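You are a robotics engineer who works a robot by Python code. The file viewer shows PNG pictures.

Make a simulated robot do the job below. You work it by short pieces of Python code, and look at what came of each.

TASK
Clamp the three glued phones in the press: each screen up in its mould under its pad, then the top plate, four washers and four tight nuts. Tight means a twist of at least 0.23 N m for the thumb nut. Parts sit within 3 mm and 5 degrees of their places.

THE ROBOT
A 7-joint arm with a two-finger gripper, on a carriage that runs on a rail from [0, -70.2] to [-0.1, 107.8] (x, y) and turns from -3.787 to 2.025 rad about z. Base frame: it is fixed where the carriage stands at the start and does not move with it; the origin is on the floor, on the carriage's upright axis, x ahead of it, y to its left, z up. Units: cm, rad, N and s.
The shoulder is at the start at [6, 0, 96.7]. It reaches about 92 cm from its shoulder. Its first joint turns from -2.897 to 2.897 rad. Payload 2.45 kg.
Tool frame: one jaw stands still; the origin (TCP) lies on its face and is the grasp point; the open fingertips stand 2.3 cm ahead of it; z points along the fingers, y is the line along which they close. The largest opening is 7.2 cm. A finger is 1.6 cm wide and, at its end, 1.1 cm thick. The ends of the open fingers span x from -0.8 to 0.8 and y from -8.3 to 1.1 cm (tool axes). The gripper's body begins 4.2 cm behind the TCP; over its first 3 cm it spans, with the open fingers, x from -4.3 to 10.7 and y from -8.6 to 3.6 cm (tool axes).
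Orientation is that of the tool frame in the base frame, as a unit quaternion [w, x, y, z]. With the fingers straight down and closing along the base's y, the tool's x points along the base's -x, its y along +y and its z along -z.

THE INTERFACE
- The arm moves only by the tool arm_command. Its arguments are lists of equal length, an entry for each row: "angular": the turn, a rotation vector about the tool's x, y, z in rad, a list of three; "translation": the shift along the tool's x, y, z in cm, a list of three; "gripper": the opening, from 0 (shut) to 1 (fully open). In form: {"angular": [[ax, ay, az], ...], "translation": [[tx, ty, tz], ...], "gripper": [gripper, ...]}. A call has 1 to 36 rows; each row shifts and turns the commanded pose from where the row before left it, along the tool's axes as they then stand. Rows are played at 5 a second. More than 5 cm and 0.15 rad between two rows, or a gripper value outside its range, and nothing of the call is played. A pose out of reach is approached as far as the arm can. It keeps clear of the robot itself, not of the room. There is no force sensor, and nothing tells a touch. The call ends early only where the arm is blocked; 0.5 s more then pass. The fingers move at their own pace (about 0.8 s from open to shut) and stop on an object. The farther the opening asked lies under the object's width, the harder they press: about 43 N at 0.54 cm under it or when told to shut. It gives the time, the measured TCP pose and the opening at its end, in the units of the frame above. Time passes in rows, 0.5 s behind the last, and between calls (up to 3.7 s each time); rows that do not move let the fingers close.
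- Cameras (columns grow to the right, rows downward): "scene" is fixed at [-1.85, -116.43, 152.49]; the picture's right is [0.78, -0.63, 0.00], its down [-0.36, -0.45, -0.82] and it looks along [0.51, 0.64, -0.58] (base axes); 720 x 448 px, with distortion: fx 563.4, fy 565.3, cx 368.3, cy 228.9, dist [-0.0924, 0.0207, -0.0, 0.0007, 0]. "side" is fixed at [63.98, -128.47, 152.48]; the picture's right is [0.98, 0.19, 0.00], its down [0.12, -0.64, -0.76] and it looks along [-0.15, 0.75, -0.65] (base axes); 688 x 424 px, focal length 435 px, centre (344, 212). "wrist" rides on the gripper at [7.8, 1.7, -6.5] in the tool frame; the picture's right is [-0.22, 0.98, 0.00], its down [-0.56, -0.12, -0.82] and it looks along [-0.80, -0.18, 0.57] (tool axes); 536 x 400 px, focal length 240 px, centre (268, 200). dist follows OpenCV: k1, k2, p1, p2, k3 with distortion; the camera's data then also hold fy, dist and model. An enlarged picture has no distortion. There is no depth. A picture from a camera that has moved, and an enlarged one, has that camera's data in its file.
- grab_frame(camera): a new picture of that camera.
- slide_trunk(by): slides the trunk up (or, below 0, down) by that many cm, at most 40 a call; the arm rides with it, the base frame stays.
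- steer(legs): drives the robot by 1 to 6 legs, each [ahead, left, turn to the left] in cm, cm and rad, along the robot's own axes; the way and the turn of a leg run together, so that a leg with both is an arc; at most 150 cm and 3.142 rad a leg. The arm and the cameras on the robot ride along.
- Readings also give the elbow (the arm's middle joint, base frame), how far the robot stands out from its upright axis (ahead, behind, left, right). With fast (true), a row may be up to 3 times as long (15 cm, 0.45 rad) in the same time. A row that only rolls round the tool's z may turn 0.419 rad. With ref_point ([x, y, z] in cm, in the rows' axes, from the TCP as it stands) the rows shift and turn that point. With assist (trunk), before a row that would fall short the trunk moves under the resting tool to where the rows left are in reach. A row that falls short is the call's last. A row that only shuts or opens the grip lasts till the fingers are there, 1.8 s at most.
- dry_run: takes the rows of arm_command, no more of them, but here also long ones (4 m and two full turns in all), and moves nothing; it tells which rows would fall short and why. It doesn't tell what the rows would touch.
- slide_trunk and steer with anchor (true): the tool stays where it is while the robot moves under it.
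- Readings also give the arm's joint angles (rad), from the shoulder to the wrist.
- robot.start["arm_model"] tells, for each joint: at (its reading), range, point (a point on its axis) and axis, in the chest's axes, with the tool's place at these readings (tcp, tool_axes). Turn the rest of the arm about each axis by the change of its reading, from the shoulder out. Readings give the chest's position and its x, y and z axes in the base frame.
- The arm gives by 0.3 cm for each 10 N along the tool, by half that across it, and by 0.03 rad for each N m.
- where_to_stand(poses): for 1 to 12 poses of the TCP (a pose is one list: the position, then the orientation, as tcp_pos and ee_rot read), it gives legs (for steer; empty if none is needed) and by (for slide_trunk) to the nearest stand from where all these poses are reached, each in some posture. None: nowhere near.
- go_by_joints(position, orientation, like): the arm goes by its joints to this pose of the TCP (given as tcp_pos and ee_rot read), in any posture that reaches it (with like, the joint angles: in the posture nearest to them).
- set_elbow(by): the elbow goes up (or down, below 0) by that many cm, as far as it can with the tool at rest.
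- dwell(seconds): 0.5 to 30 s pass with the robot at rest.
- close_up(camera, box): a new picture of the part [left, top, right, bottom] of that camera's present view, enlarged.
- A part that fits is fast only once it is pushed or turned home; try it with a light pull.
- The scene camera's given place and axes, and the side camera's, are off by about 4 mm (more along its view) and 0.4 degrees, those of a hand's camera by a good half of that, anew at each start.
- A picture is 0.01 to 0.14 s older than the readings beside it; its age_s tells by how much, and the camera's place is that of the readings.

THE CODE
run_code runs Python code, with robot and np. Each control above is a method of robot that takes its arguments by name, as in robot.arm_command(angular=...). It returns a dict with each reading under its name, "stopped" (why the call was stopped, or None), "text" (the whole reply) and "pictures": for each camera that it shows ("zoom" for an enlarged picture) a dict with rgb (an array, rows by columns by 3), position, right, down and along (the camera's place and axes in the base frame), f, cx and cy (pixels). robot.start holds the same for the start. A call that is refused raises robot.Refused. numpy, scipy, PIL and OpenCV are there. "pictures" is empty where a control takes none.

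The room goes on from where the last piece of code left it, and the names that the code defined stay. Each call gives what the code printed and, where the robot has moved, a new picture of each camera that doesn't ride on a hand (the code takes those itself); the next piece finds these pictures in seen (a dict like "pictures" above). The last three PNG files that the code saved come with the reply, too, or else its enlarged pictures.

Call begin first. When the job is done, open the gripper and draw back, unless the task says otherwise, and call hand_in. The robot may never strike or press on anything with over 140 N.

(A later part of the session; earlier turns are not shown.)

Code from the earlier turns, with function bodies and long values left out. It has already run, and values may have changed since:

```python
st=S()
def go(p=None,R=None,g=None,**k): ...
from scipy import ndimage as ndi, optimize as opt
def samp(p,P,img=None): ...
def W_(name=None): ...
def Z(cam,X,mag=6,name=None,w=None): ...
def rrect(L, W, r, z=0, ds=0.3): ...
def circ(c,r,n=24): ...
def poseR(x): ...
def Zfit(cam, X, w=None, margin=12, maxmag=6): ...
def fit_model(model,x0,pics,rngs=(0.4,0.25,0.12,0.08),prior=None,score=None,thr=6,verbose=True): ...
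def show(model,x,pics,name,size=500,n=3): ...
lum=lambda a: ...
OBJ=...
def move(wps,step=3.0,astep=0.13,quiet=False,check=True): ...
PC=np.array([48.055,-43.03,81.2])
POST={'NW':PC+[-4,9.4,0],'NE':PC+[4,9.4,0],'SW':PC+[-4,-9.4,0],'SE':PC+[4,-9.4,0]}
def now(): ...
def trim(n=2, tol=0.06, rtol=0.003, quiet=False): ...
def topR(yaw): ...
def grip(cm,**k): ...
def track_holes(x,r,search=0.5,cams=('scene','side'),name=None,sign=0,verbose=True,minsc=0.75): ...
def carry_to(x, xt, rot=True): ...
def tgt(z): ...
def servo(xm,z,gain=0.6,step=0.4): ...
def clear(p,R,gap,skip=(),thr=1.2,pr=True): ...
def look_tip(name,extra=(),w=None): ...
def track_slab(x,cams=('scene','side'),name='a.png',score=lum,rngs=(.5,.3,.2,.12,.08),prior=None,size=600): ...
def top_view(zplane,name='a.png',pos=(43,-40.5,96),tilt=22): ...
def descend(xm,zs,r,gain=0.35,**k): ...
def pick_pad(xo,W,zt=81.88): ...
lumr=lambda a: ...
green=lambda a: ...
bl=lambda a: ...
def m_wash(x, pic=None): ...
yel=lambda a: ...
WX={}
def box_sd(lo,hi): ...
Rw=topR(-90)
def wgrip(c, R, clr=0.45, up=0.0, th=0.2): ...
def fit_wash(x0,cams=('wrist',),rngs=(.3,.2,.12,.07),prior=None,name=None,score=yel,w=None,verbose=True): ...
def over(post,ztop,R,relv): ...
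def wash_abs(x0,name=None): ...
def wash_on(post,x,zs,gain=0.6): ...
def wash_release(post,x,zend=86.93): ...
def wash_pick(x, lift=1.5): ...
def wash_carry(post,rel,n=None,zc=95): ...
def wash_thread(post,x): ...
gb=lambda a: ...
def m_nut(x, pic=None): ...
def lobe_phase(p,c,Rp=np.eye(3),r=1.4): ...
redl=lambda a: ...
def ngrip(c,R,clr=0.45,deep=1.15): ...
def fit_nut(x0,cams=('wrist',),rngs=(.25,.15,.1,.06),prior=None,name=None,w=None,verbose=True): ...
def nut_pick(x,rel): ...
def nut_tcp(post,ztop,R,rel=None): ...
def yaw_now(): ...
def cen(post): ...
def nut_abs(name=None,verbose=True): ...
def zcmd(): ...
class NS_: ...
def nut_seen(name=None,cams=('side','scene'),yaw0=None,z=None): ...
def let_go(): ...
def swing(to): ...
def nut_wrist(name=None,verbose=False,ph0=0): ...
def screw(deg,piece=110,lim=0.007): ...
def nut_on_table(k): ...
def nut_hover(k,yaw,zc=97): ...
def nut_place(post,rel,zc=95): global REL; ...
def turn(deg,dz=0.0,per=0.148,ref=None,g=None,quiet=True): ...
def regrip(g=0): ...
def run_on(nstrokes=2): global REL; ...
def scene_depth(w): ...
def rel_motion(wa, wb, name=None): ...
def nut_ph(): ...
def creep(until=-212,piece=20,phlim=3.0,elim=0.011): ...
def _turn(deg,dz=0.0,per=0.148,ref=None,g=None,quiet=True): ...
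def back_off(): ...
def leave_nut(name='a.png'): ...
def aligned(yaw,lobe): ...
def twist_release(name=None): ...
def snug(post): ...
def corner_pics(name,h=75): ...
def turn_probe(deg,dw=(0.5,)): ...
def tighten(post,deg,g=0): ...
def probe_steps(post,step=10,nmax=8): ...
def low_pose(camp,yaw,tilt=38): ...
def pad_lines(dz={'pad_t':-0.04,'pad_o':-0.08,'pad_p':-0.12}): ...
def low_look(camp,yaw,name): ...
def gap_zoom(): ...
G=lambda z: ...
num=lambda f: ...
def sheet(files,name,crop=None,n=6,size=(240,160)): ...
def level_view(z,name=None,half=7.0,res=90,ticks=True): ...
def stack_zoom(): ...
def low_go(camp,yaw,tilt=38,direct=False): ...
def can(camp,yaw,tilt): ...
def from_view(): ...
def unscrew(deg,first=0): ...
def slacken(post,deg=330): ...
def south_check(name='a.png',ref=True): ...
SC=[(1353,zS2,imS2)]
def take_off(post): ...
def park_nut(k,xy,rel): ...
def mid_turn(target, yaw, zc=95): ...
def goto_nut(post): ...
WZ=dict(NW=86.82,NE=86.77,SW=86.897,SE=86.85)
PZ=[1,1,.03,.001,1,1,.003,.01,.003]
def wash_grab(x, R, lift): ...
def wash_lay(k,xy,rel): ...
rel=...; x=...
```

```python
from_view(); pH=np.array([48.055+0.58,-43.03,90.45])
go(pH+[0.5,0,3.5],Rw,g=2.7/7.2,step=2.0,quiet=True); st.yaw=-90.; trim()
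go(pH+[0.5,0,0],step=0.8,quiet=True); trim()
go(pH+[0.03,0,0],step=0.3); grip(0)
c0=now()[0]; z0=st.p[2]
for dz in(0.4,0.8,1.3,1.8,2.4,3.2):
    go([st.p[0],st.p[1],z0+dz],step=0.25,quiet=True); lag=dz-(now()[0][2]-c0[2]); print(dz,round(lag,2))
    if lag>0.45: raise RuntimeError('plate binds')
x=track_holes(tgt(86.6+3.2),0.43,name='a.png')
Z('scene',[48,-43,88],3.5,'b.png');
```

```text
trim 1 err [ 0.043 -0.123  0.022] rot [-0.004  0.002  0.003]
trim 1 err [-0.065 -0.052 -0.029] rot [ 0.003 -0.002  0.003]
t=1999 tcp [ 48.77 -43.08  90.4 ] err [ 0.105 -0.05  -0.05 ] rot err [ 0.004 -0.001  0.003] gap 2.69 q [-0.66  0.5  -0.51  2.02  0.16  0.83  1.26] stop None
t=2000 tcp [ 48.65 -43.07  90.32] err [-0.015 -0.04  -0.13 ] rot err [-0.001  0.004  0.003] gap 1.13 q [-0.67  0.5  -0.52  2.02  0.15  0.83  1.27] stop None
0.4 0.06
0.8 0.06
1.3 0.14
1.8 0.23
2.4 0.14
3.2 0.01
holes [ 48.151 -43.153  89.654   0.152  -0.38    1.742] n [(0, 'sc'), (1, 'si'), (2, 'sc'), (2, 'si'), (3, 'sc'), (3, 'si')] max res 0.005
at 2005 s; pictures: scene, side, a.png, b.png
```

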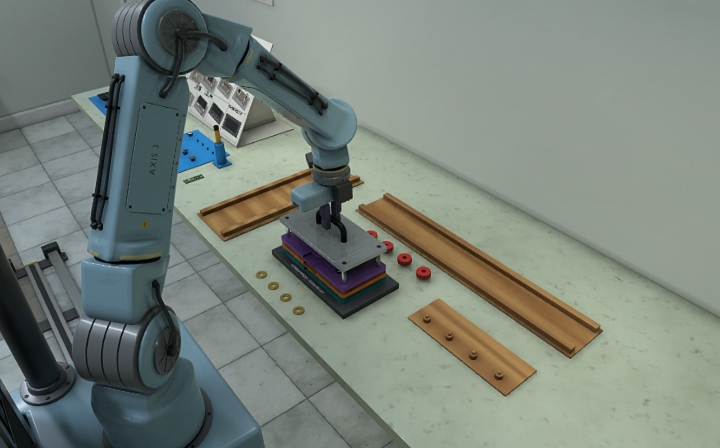

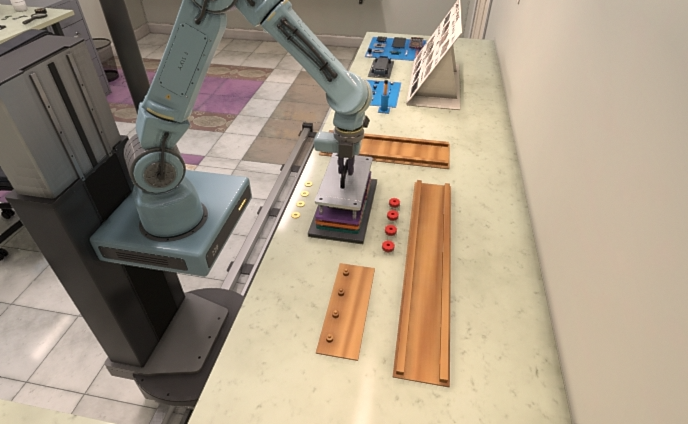

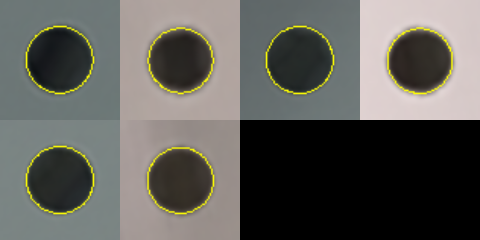

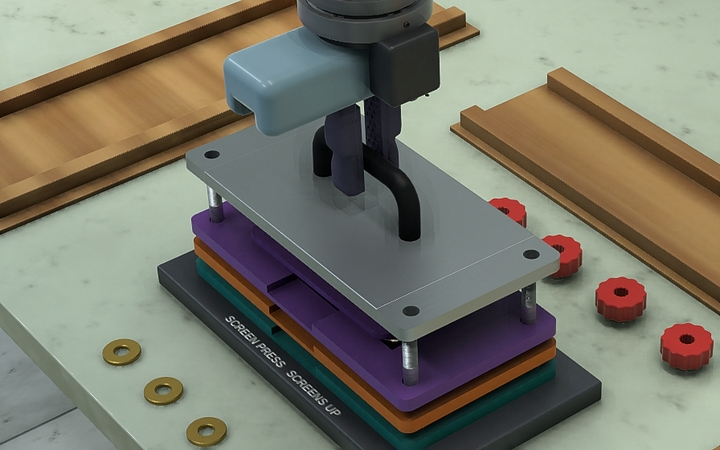

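```python
go(st.p+[0,0,2.5],step=0.8,quiet=True); x[2]+=2.5
xt=np.array([40.0,-74.5,92.15,0,0,0]); go(*carry_to(x,xt),step=2.0,quiet=True)
go(st.p+[0,0,-10.2],step=1.5,quiet=True); xt[2]=81.95
x=track_holes(xt,0.43,name='a.png')
xt[2]=80.95; go(*carry_to(x,xt),step=0.3,quiet=True); x=track_holes(xt,0.43)
go(st.p+[0,0,80.68-x[2]],step=0.12); grip(2.7,quiet=True)
p1=st.p+st.R@np.array([0,0.45,0]); move([(p1,None,None,0.3),(p1+[0,0,4],None,None,1.0),([p1[0],p1[1],96],Rw,None,2.5)],quiet=True)
xpl=track_holes(np.array([40.0,-74.5,80.714,0,0,0]),0.43)
zt=top_view(85.77,'b.png')
Z('side',[48,-43,85.5],5,'c.png');
```

```text
holes [ 39.957 -74.561  82.138  -0.27   -0.197  -0.021] n [(0, 'sc'), (1, 'si'), (2, 'sc'), (2, 'si'), (3, 'sc'), (3, 'si')] max res 0.01
holes [ 39.988 -74.511  80.912   0.129   0.325   0.024] n [(0, 'sc'), (1, 'si'), (2, 'sc'), (2, 'si'), (3, 'sc'), (3, 'si')] max res 0.009
t=2014 tcp [ 40.54 -74.7   84.52] err [ 0.103 -0.345 -0.021] rot err [-0.003  0.003  0.001] gap 1.13 q [ 0.16  0.53 -0.46  2.22  0.43  0.55  0.35] stop None
holes [ 40.01  -74.547  80.713   0.085   0.053   0.009] n [(0, 'sc'), (0, 'si'), (1, 'sc'), (1, 'si'), (2, 'sc'), (2, 'si'), (3, 'sc'), (3, 'si')] max res 0.009
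t=2020 tcp [ 43.14 -40.59  95.91] err [ 0.14 -0.09 -0.09] rot err [-0.006  0.005  0.003] gap 7.19 q [-0.42  0.42 -0.13  1.91 -0.24  1.41 -0.21] stop None
at 2020 s; pictures: scene, side, a.png, b.png, c.png
```

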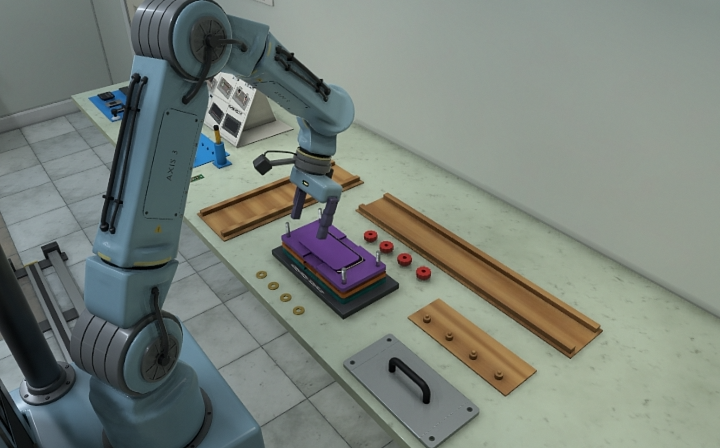

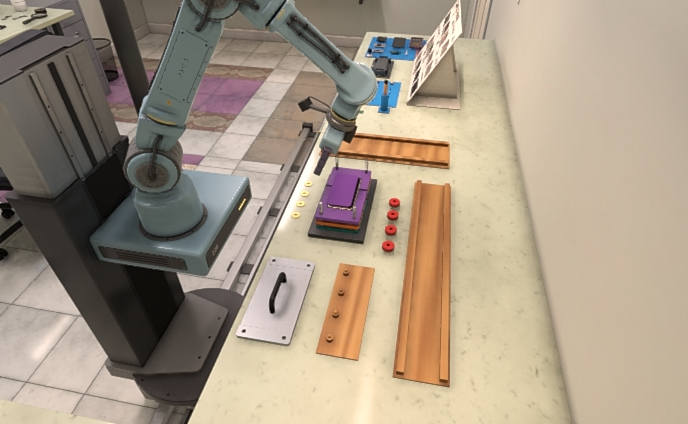

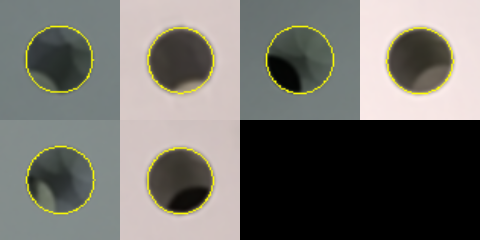

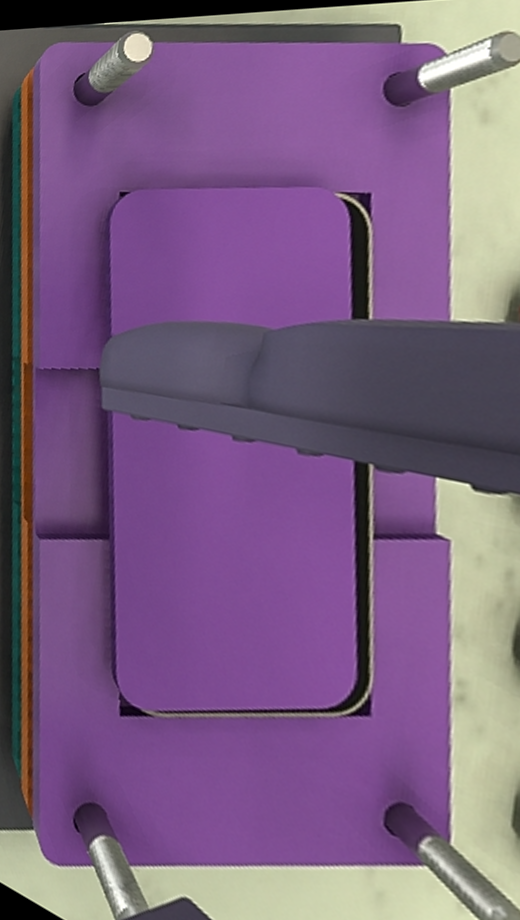

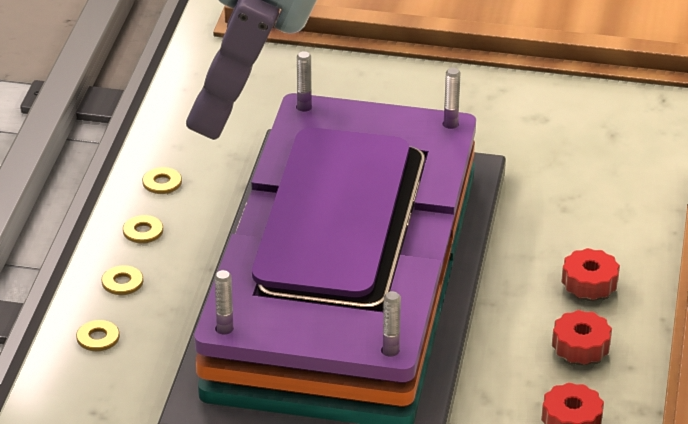

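```python
def m_top(x,pic=None):
    P,Tn=rrect(x[6],x[7],x[8]); R=poseR(x); return P@R.T+x[:3],Tn@R.T
x0=np.array([47.4,-42.95,85.79,0.6,0,0,13.0,6.0,0.95,0.4])
xp=track_slab(x0,cams=('scene','side','wrist'),name='a.png',rngs=(.25,.18,.12,.08),prior=[1,1,.03,5,.2,.2,.005,.005,.005,.005])
print(xp[:2]-PC[:2])
```

```text
fit [ 47.446 -42.911  85.767   1.423   0.662   0.107  13.      5.996   0.95    0.4  ] n [91, 68, 76] med 0.0264
[-0.609  0.119]
at 2020 s; pictures: a.png
```

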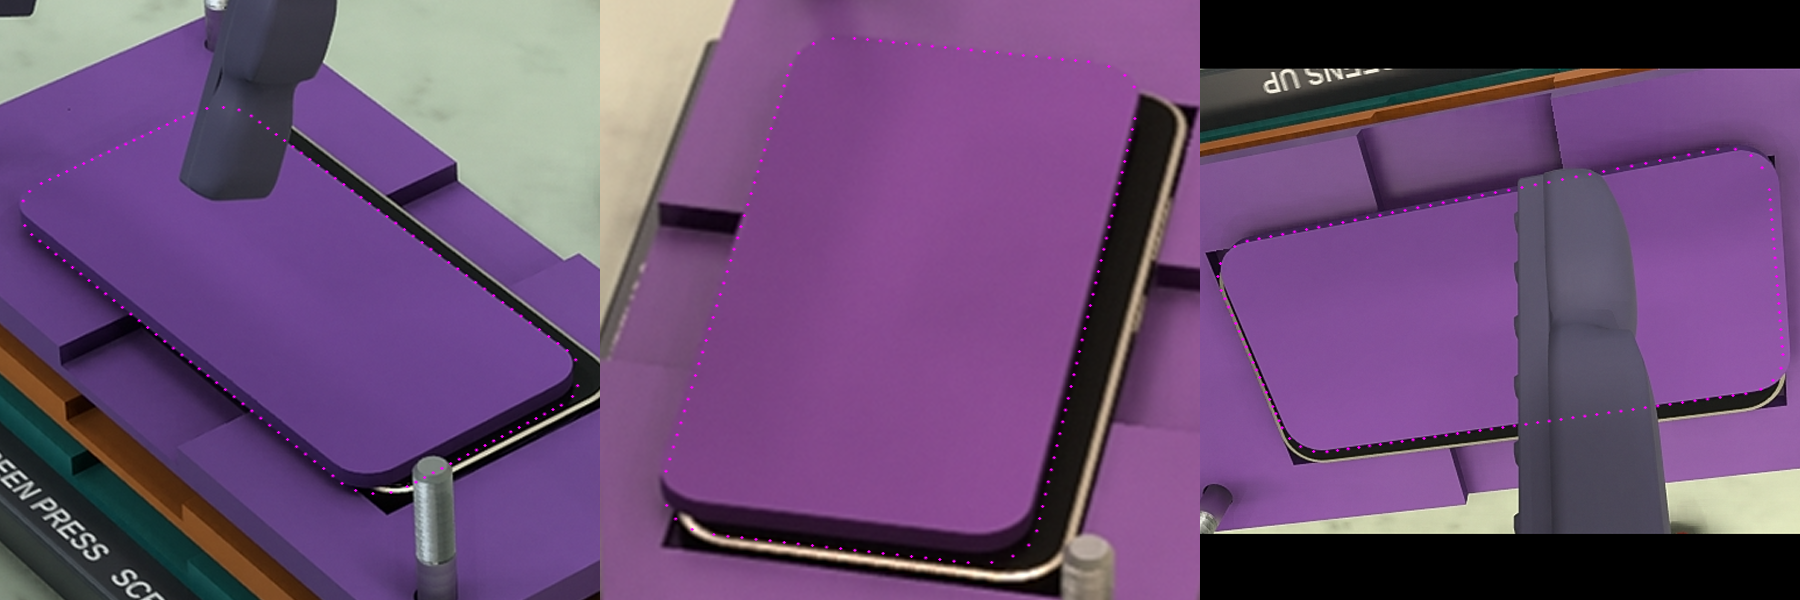

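```python
go([51.05,-42.85,93],Rw,g=1,step=2.5,quiet=True); st.yaw=-90.; trim()
def pad_fit(x0,name='a.png',cams=('scene','side'),rngs=(.2,.15,.1,.07)):
    w=W_(); X,_=m_top(x0); pics=[Zfit(c,X,w,margin=4) for c in cams]
    x=fit_model(m_top,x0,pics,rngs=rngs,prior=[1,1,.03,5,.1,.1,.005,.005,.005,.005],score=lum,thr=4,verbose=False)
    if name: show(m_top,x,pics,name,size=750)
    print('pad',x[:2]-PC[:2],'z',round(x[2],3),'yaw',round(x[3],2),x[4:6]); return x
xp=pad_fit(np.array([47.45,-42.83,85.79,0.9,0,0,13.0,6.0,0.95,0.4]))
```

```text
trim 1 err [ 0.027 -0.026 -0.066] rot [0.    0.001 0.004]
pad [-0.613  0.267] z 85.769 yaw 0.82 [-0.021 -0.012]
at 2024 s; pictures: scene, side, a.png
```

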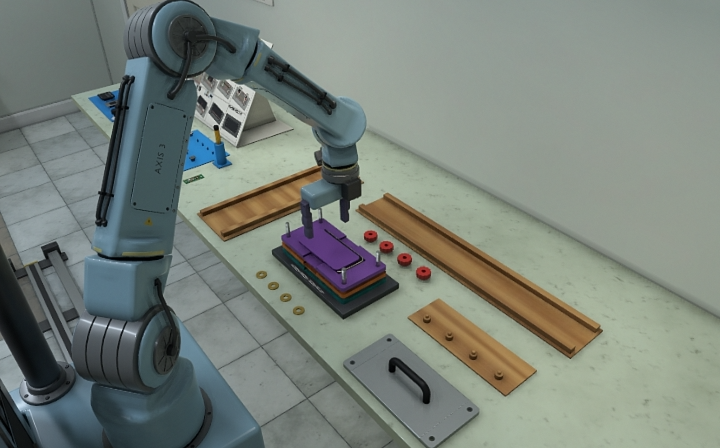

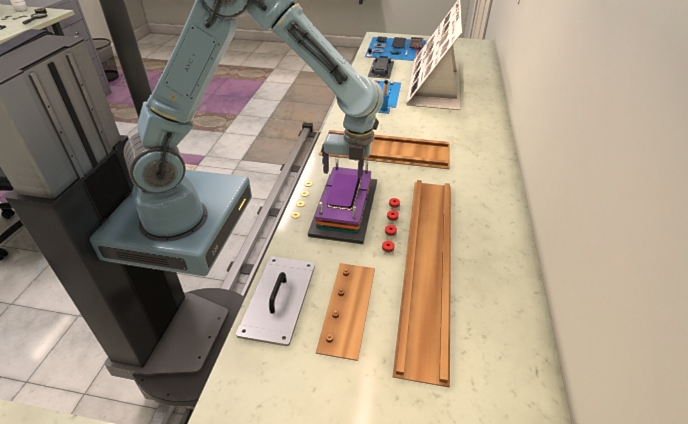

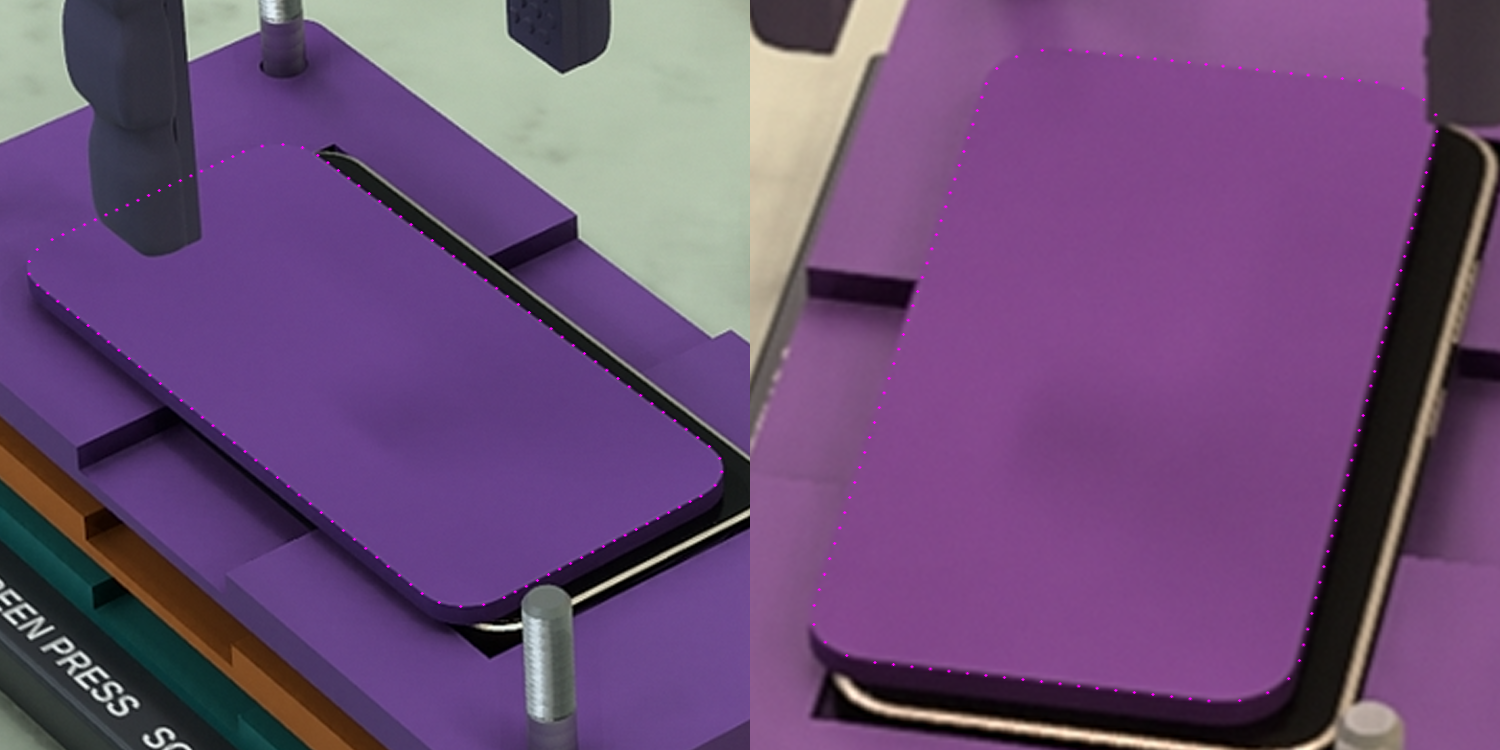

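```python
Rp=topR(-90+xp[3]); pP=np.array([xp[0],xp[1],87.82])-Rp@np.array([0,-3.0-0.5,0])
go(pP+[0,0,1.0],Rp,step=1.5,quiet=True); trim()
go(pP,step=0.3,quiet=True); trim()
go(pP+Rp@np.array([0,-0.45,0]),step=0.25)
grip(6.3,quiet=True); grip(5.72)
xq=pad_fit(xp,None)
go(st.p+[0,0,0.3],step=0.15)
xq[2]+=0.3; xq=pad_fit(xq)
```

```text
trim 1 err [-0.015  0.162  0.063] rot [-0.002  0.001 -0.   ]
trim 1 err [-0.068 -0.097  0.054] rot [ 0.004 -0.005 -0.001]
t=2029 tcp [ 50.61 -42.83  87.92] err [ 0.119 -0.111  0.1  ] rot err [ 0.004 -0.004 -0.   ] gap 7.19 q [-0.67  0.59 -0.55  1.98  0.26  0.81  1.18] stop None
t=2030 tcp [ 50.6  -42.82  87.93] err [ 0.109 -0.101  0.11 ] rot err [ 0.004 -0.004 -0.   ] gap 5.9 q [-0.67  0.59 -0.55  1.98  0.26  0.81  1.17] stop None
pad [-0.397  0.257] z 85.782 yaw 0.87 [-0.022 -0.028]
t=2031 tcp [ 50.69 -42.67  88.25] err [0.199 0.049 0.13 ] rot err [ 0.004 -0.004 -0.   ] gap 5.9 q [-0.68  0.58 -0.55  1.98  0.26  0.82  1.18] stop None
pad [-0.35   0.307] z 86.097 yaw 0.89 [-0.013  0.006]
at 2031 s; pictures: scene, side, a.png
```

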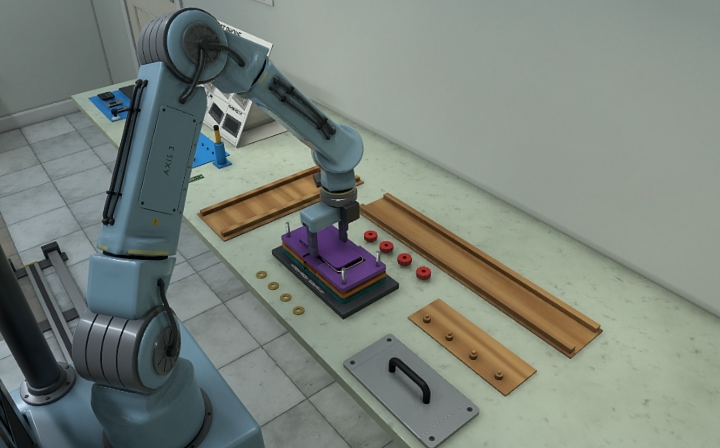

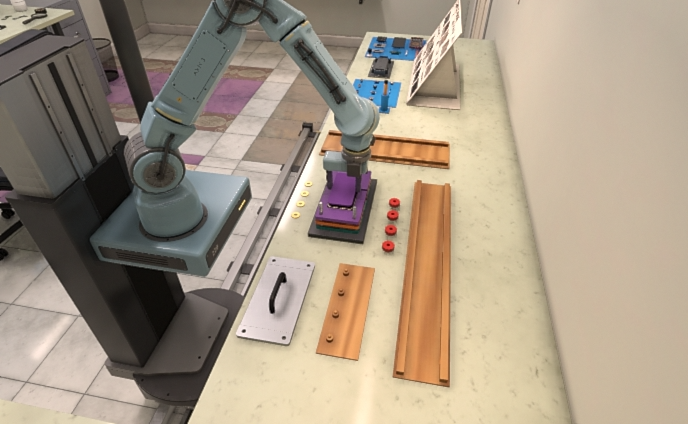

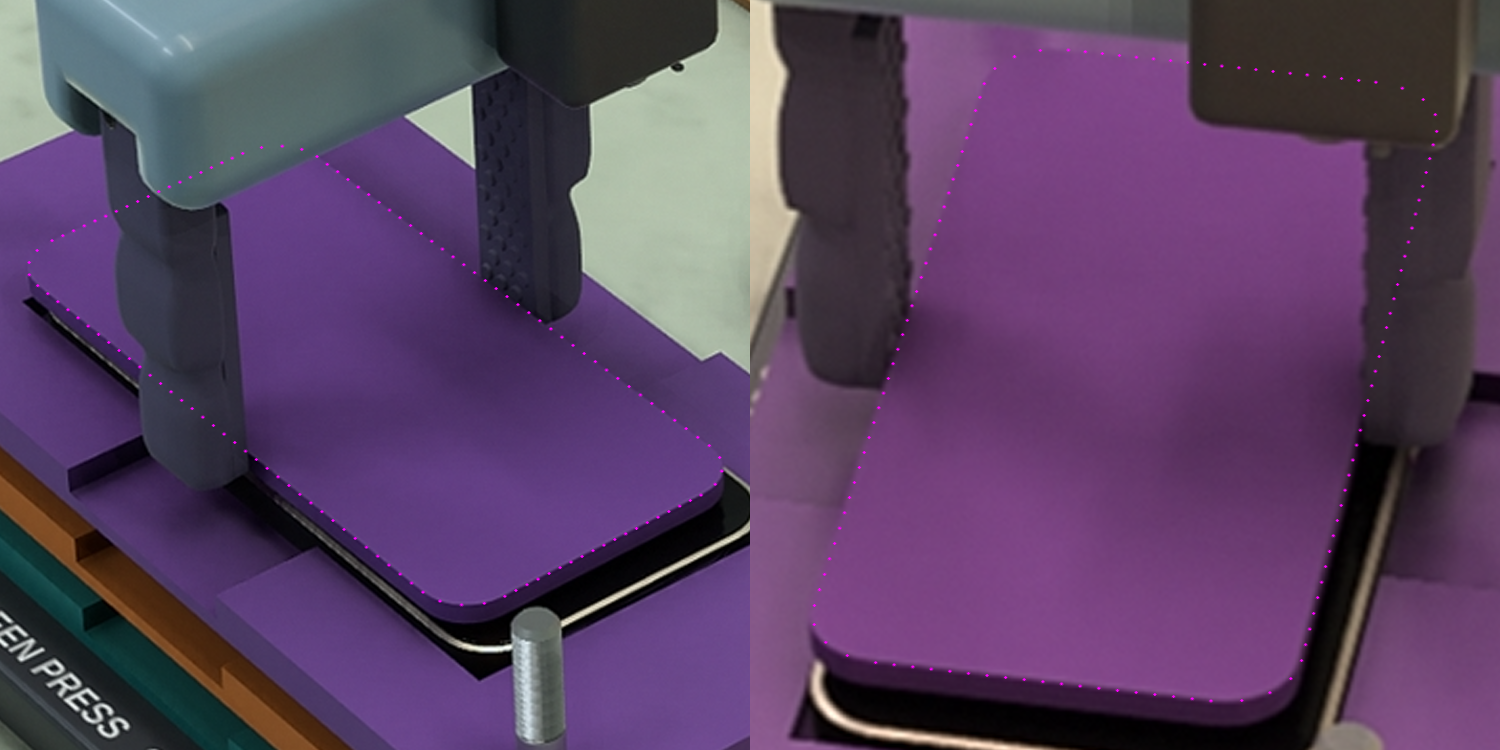

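```python
T=np.array([PC[0]+0.03,PC[1]-0.02])
def pad_to(xq,z,gain):
    xe=xq[:6].copy(); xe[4:6]=0; xt=np.array([*(xq[:2]+(T-xq[:2])*gain),z,xq[3]*(1-gain),0,0])
    go(*carry_to(xe,xt),step=0.2,quiet=True); x=xq.copy(); x[:6]=xt; return pad_fit(x)
xq=pad_to(xq,86.0,1.0); xq=pad_to(xq,85.88,0.7); xq=pad_to(xq,85.76,0.6)
for i in range(5):
    if np.hypot(*(xq[:2]-T))<0.04 and abs(xq[3])<0.3 and xq[2]<85.83: break
    xq=pad_to(xq,85.77,0.6)
```

```text
pad [-0.046 -0.085] z 85.987 yaw 0.3 [0.    0.048]
pad [0.017 0.021] z 85.822 yaw -0.21 [-0.009  0.017]
pad [0.016 0.024] z 85.801 yaw -0.2 [-0.018  0.015]
pad [0.013 0.015] z 85.784 yaw -0.21 [-0.009  0.015]
at 2033 s; pictures: scene, side, a.png
```

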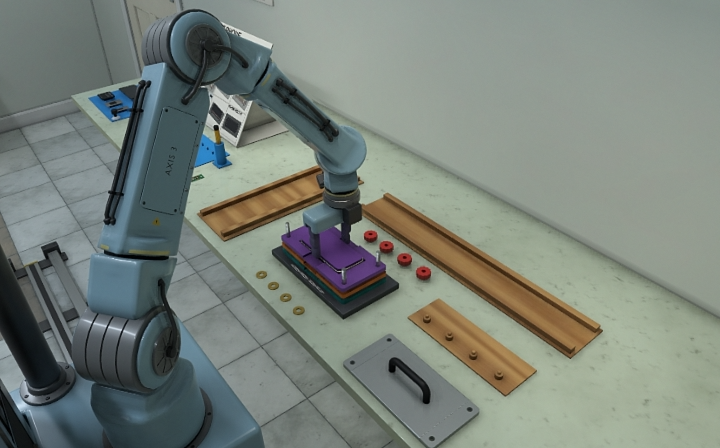

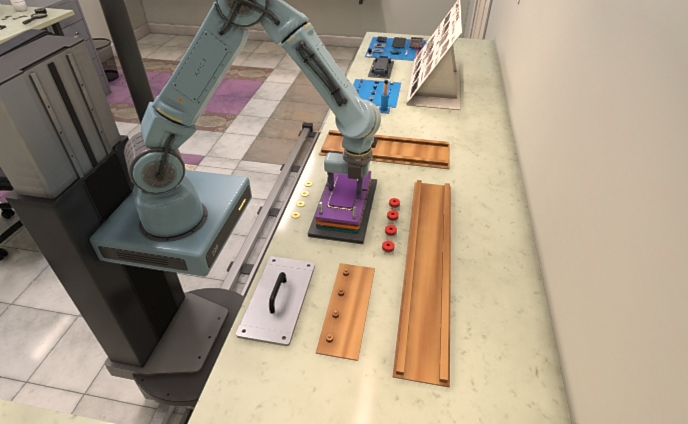

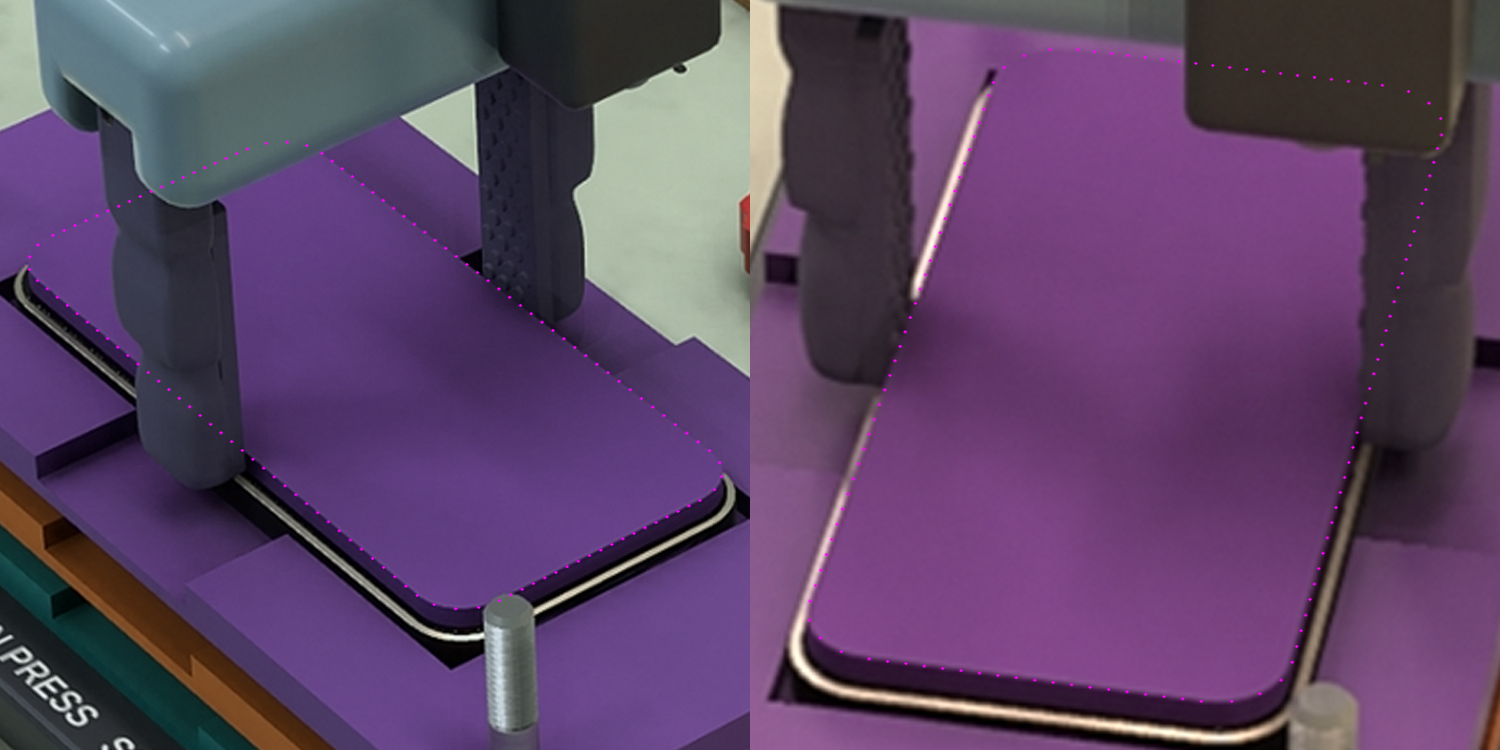

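```python
grip(7.2,quiet=True)
p1=st.p+st.R@np.array([0,0.45,-0.15]); move([(p1,None,None,0.25),(p1+[0,0,2],None,None,0.7),([p1[0],p1[1],96],Rw,None,2.0)],quiet=True)
xq=pad_fit(xq); OBJ['pad_p']=xq
zt=top_view(85.6,'b.png',pos=(45,-43.5,99),tilt=25)
```

```text
pad [-0.026  0.017] z 85.771 yaw 0.01 [-0.034  0.057]
t=2039 tcp [ 45.   -43.57  99.08] err [-0.   -0.07  0.08] rot err [ 0.004 -0.001  0.007] gap 7.18 q [-0.36  0.42 -0.15  1.81 -0.33  1.61 -0.35] stop None
at 2039 s; pictures: scene, side, a.png, b.png
```

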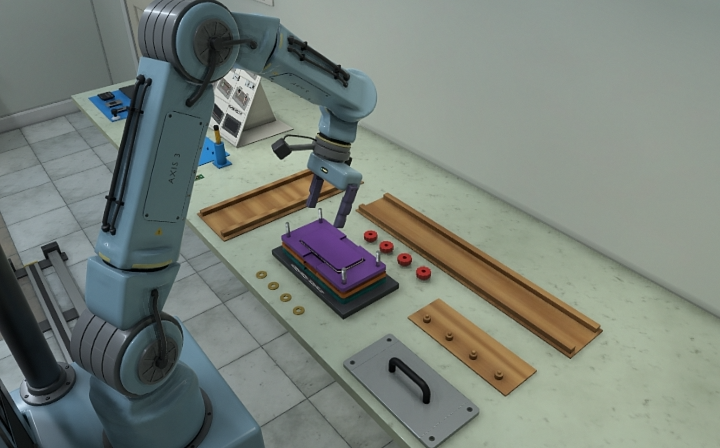

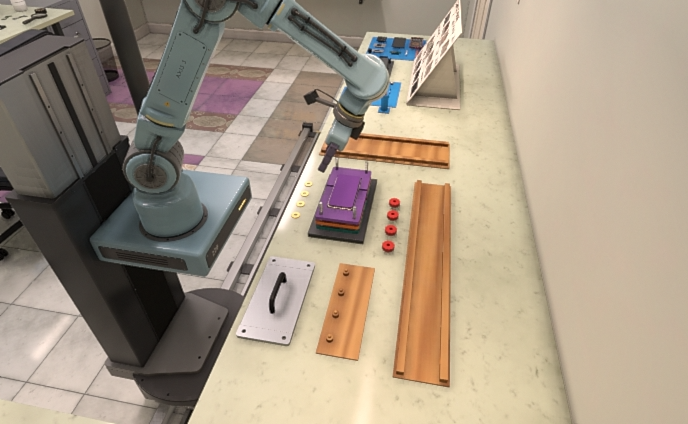

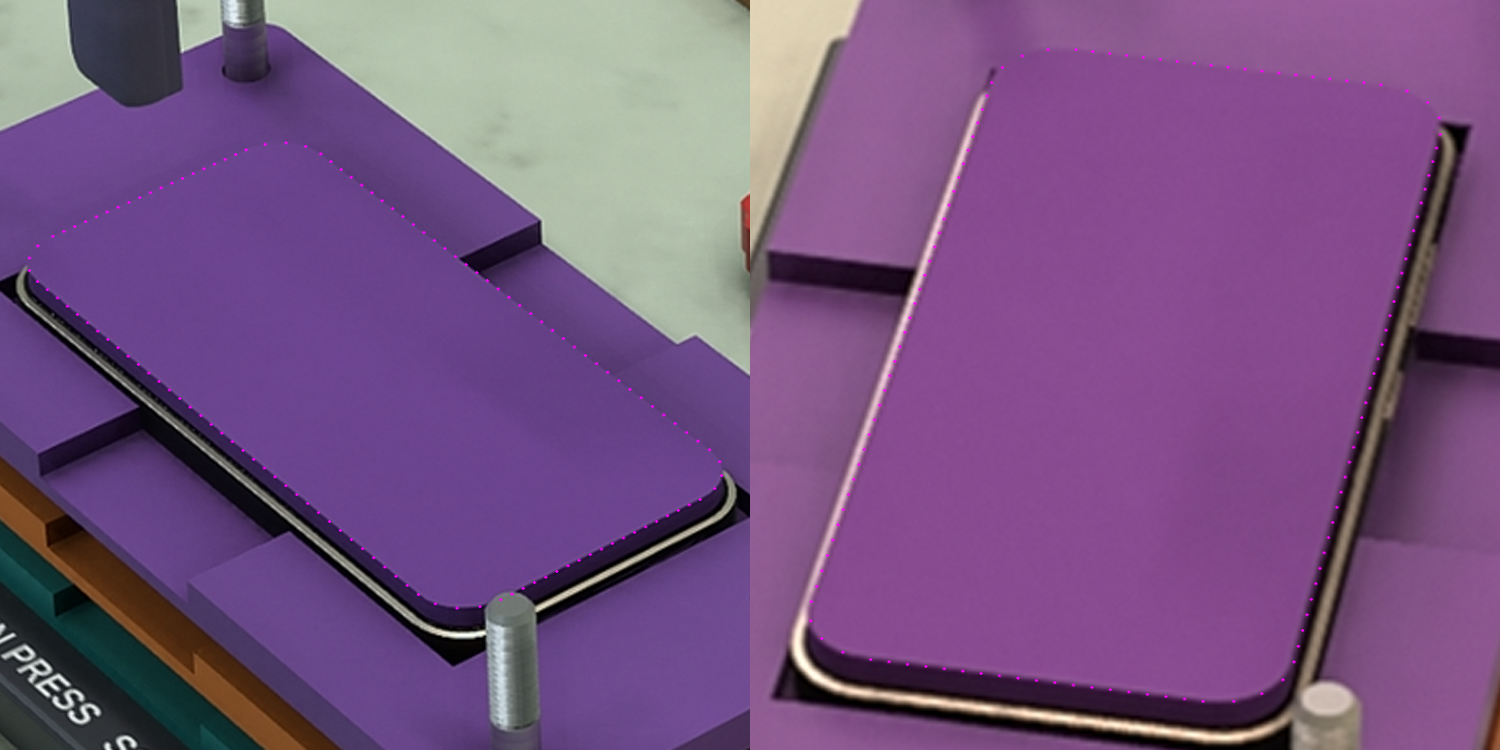

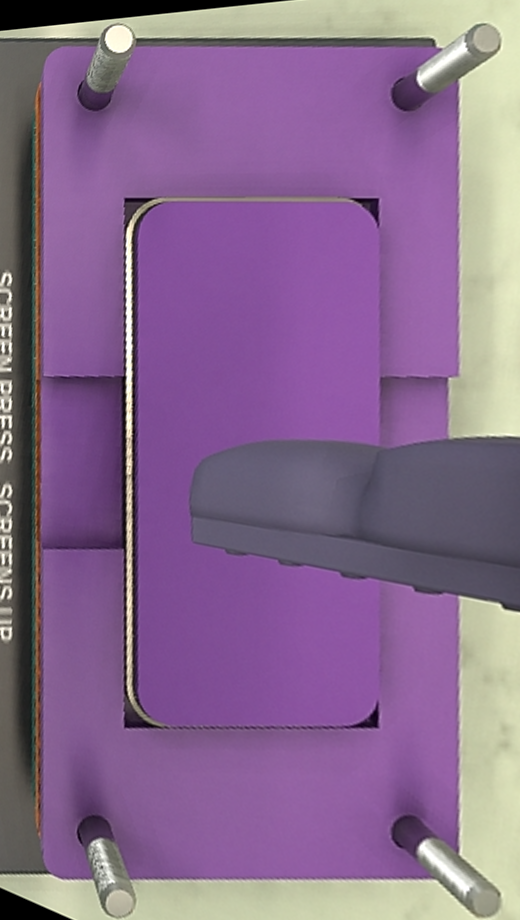

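```python
xpl=track_holes(xpl,0.43); Rg=topR(-90+xpl[3]); pg=np.array([xpl[0],xpl[1],84.55])-Rg@np.array([0,-0.6-0.5,0])
move([([pg[0],pg[1],95],Rg,2.6/7.2,3.0),(pg+[0,0,3.2],None,None,2.0)],quiet=True); st.yaw=-90.; trim()
go(pg,step=0.8,quiet=True); trim()
go(pg+st.R@np.array([0,-0.5,0]),step=0.3); grip(0)
x=track_holes(xpl,0.43); go(st.p+[0,0,2.0],step=0.5,quiet=True); x[2]+=2; x=track_holes(x,0.43)
assert np.abs(x[4:6]).max()<1.5
go(st.p+[0,0,9.0],step=1.5,quiet=True); x[2]+=9
go(*carry_to(x,tgt(91.75)),step=2.0,quiet=True); x=track_holes(tgt(91.75),0.43)
go(*carry_to(x,tgt(90.0)),step=0.5,quiet=True); x=track_holes(tgt(90.0),0.43,name='a.png')
for i in range(6):
    servo(x,89.5,gain=0.6,step=0.2); x=track_holes(tgt(89.5),0.43,search=0.35)
    if np.hypot(*(x[:2]-PC[:2]))<0.045 and abs(x[3])<0.14 and np.abs(x[4:6]).max()<0.3: break
```

```text
holes [ 40.01  -74.549  80.714   0.083   0.055   0.008] n [(0, 'sc'), (0, 'si'), (1, 'sc'), (1, 'si'), (2, 'sc'), (2, 'si'), (3, 'sc'), (3, 'si')] max res 0.01
trim 1 err [-0.099 -0.095 -0.125] rot [ 0.003 -0.003  0.001]
trim 1 err [ 0.06  -0.094  0.11 ] rot [ 0.001 -0.001 -0.007]
t=2047 tcp [ 40.87 -74.66  84.64] err [ 0.26  -0.112  0.09 ] rot err [ 0.    -0.003 -0.006] gap 2.57 q [ 0.1   0.56 -0.52  2.21  0.42  0.59  0.35] stop None
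t=2048 tcp [ 40.84 -74.66  84.64] err [ 0.23  -0.112  0.09 ] rot err [ 0.    -0.003 -0.006] gap 1.11 q [ 0.1   0.56 -0.52  2.21  0.42  0.59  0.35] stop None
holes [ 40.094 -74.551  80.714   0.025   0.045   0.04 ] n [(0, 'sc'), (1, 'si'), (2, 'sc'), (2, 'si'), (3, 'sc'), (3, 'si')] max res 0.01
holes [ 40.201 -74.556  82.764  -0.037   0.046  -0.046] n [(0, 'sc'), (1, 'si'), (2, 'sc'), (2, 'si'), (3, 'sc'), (3, 'si')] max res 0.01
holes [ 48.387 -43.071  91.9    -0.087  -0.029  -0.022] n [(0, 'sc'), (1, 'si'), (2, 'sc'), (2, 'si'), (3, 'sc'), (3, 'si')] max res 0.006
holes [ 47.966 -43.     89.811  -0.088   0.032  -0.002] n [(0, 'sc'), (1, 'si'), (2, 'sc'), (2, 'si'), (3, 'sc'), (3, 'si')] max res 0.006
t=2056 tcp [ 48.48 -43.19  93.27] err [ 0.29  -0.194 -0.055] rot err [ 0.001 -0.004 -0.009] gap 1.11 q [-0.74  0.46 -0.61  2.    0.12  0.92  1.25] stop None
holes [ 48.001 -43.141  89.507  -0.063   0.023   0.021] n [(0, 'sc'), (1, 'si'), (2, 'sc'), (2, 'si'), (3, 'sc'), (3, 'si')] max res 0.004
t=2057 tcp [ 48.5  -43.06  93.35] err [ 0.279 -0.132  0.032] rot err [ 0.001 -0.004 -0.009] gap 1.11 q [-0.74  0.46 -0.61  2.    0.12  0.92  1.25] stop None
holes [ 48.072 -43.051  89.459  -0.084   0.016   0.011] n [(0, 'sc'), (1, 'si'), (2, 'sc'), (2, 'si'), (3, 'sc'), (3, 'si')] max res 0.005
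at 2057 s; pictures: scene, side, a.png
```

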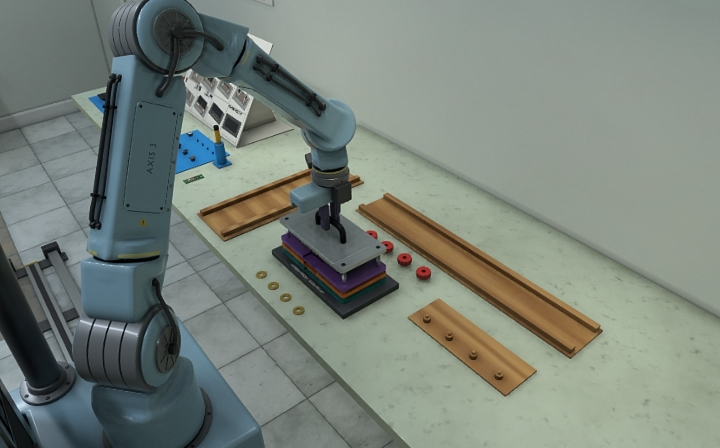

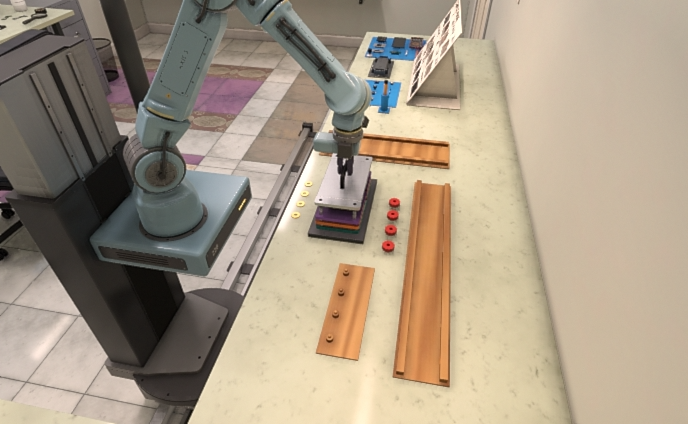

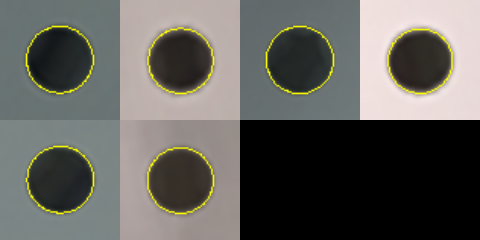

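```python
x=descend(x,[89.15,88.85,88.62],0.43)
Z('side',[48,-43,88],3.5,'b.png');
```

```text
t=2058 tcp [ 48.56 -43.17  93.18] err [ 0.345 -0.25   0.171] rot err [ 0.001 -0.004 -0.01 ] gap 1.11 q [-0.74  0.46 -0.6   2.    0.13  0.92  1.25] stop None
holes [ 48.021 -43.004  89.207  -0.08    0.035   0.14 ] n [(0, 'sc'), (1, 'si'), (2, 'sc'), (2, 'si'), (3, 'sc'), (3, 'si')] max res 0.005
t=2058 tcp [ 48.5  -43.07  92.79] err [ 0.276 -0.142  0.137] rot err [ 0.001 -0.    -0.009] gap 1.11 q [-0.74  0.47 -0.6   2.    0.13  0.9   1.25] stop None
holes [ 48.014 -43.015  88.884  -0.008  -0.076   0.172] n [(0, 'sc'), (1, 'si'), (2, 'sc'), (2, 'si'), (3, 'sc'), (3, 'si')] max res 0.008
t=2059 tcp [ 48.61 -43.18  92.49] err [ 0.376 -0.245  0.101] rot err [ 0.002 -0.    -0.009] gap 1.11 q [-0.73  0.48 -0.6   2.    0.14  0.9   1.24] stop None
holes [ 48.045 -43.016  88.596  -0.052   0.066   0.23 ] n [(0, 'sc'), (1, 'si'), (2, 'sc'), (2, 'si'), (3, 'sc'), (3, 'si')] max res 0.013
at 2059 s; pictures: scene, side, a.png, b.png
```

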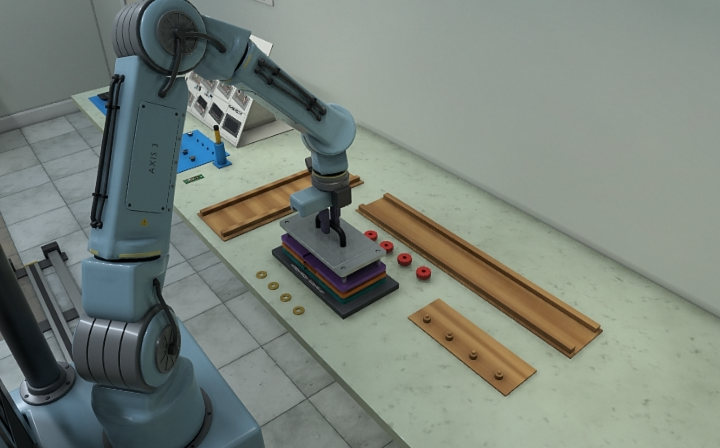

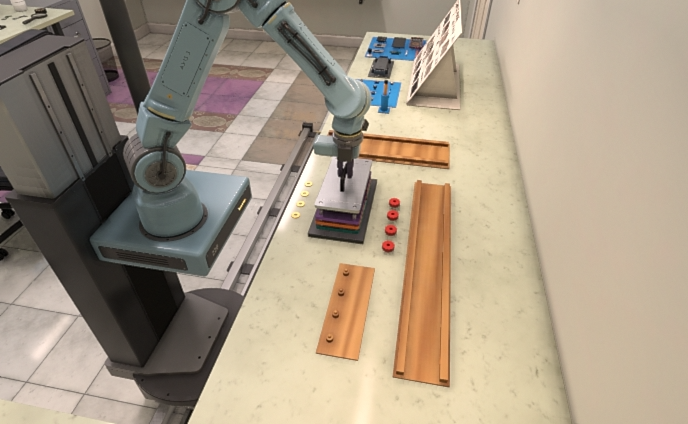

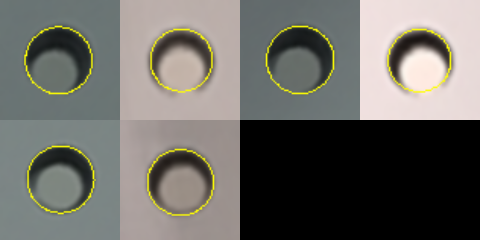

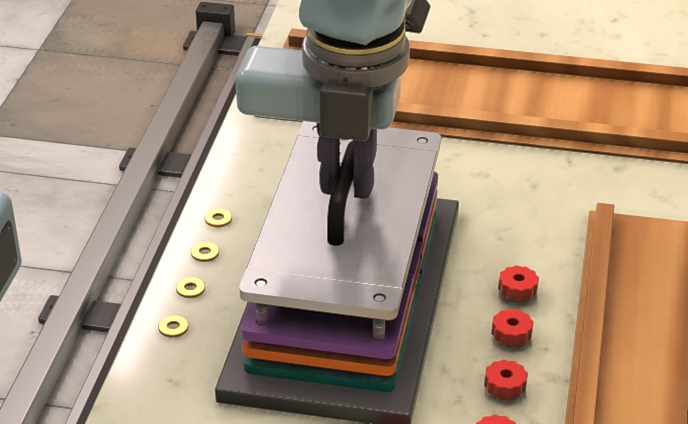

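```python
z0=st.p[2]; c0=now()[0]
for dz in [0.6,1.2,1.7,1.9,2.07]:
    go([st.p[0],st.p[1],z0-dz],step=0.2,quiet=True); e=dz-(c0[2]-now()[0][2]); print('top~',round(x[2]-dz,2),'lag',round(e,2))
    if e>0.3: break
grip(2.8,quiet=True); p1=st.p+st.R@np.array([0,0.45,0]); move([(p1,None,None,0.3),(p1+[0,0,6],None,None,1.5)],quiet=True)
def vedge(z,X,rng,sign,ch=None,hz=0.08):
    # sideways offset (cm, + to the right of the view) of an upright edge expected at X
    o=z['position']; d=X-o; d[2]=0; d/=np.linalg.norm(d); r=np.array([d[1],-d[0],0]); s=np.arange(-rng,rng+.001,0.005)
    P=X+s[:,None,None]*r+np.linspace(-hz,hz,9)[None,:,None]*np.array([0,0,1.]); im=samp(z,P).mean(1); f=ndi.gaussian_filter1d(np.log(im+15),3,axis=0)
    g=np.gradient(f,axis=0); g=np.linalg.norm(g,axis=1) if sign==0 else sign*g.mean(1); k=g.argmax(); return s[k],g[k]
def pads_from(z):
    o=z['position']; c=np.array([PC[0],PC[1],0.]); d=c-o; d[2]=0; d/=np.linalg.norm(d); r=np.array([d[1],-d[0],0]); out={}
    def sil(P,zz):
        a=((P-o)@r)/((P-o)@d); return [np.array([*P[i][:2],zz]) for i in(a.argmin(),a.argmax())]
    ref=[]
    for k,i in(('SW',0),('SW',1),('SE',0)):
        ref.append(vedge(z,sil(circ([*POST[k][:2],0],0.41,72)[0],85.45)[i],0.16,0)[0])
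    ref=(np.mean(ref[:2])+ref[2])/2
    for k,zz in(('pad_p',85.62),('pad_o',84.1),('pad_t',82.52)):
        x=OBJ[k]; L,Rr=sil(rrect(x[6],x[7],x[8])[0]+c,zz)
        out[k]=[round(float(vedge(z,L,0.7 if k=='pad_p' else 0.14,-1)[0]-ref),3) if k!='pad_t' else None,round(float(vedge(z,Rr,0.7 if k=='pad_p' else 0.3,1)[0]-ref),3)]
    return round(float(ref),3),out
z=south_check()
for t,zz,_ in SC: print(t,pads_from(zz))
```

```text
top~ 88.0 lag -0.07
top~ 87.4 lag -0.07
top~ 86.9 lag -0.0
top~ 86.7 lag -0.03
top~ 86.53 lag 0.0
[(1.24, 'fixed', 'pegs'), (1.24, 'moving', 'pegs')]
1353 (0.043, {'pad_p': [-0.633, -0.668], 'pad_o': [-0.103, -0.117], 'pad_t': [None, 0.168]})
1430.9 (0.06, {'pad_p': [-0.215, -0.645], 'pad_o': [-0.095, -0.11], 'pad_t': [None, 0.165]})
1500.1 (0.105, {'pad_p': [-0.59, -0.64], 'pad_o': [-0.075, -0.1], 'pad_t': [None, 0.175]})
1899.3 (0.041, {'pad_p': [0.609, -0.666], 'pad_o': [-0.106, -0.121], 'pad_t': [None, 0.164]})
1988.4 (0.095, {'pad_p': [-0.595, -0.635], 'pad_o': [-0.11, -0.125], 'pad_t': [None, 0.16]})
2072.7 (0.053, {'pad_p': [0.583, -0.057], 'pad_o': [-0.078, -0.097], 'pad_t': [None, 0.178]})
at 2073 s; pictures: scene, side, a.png
```

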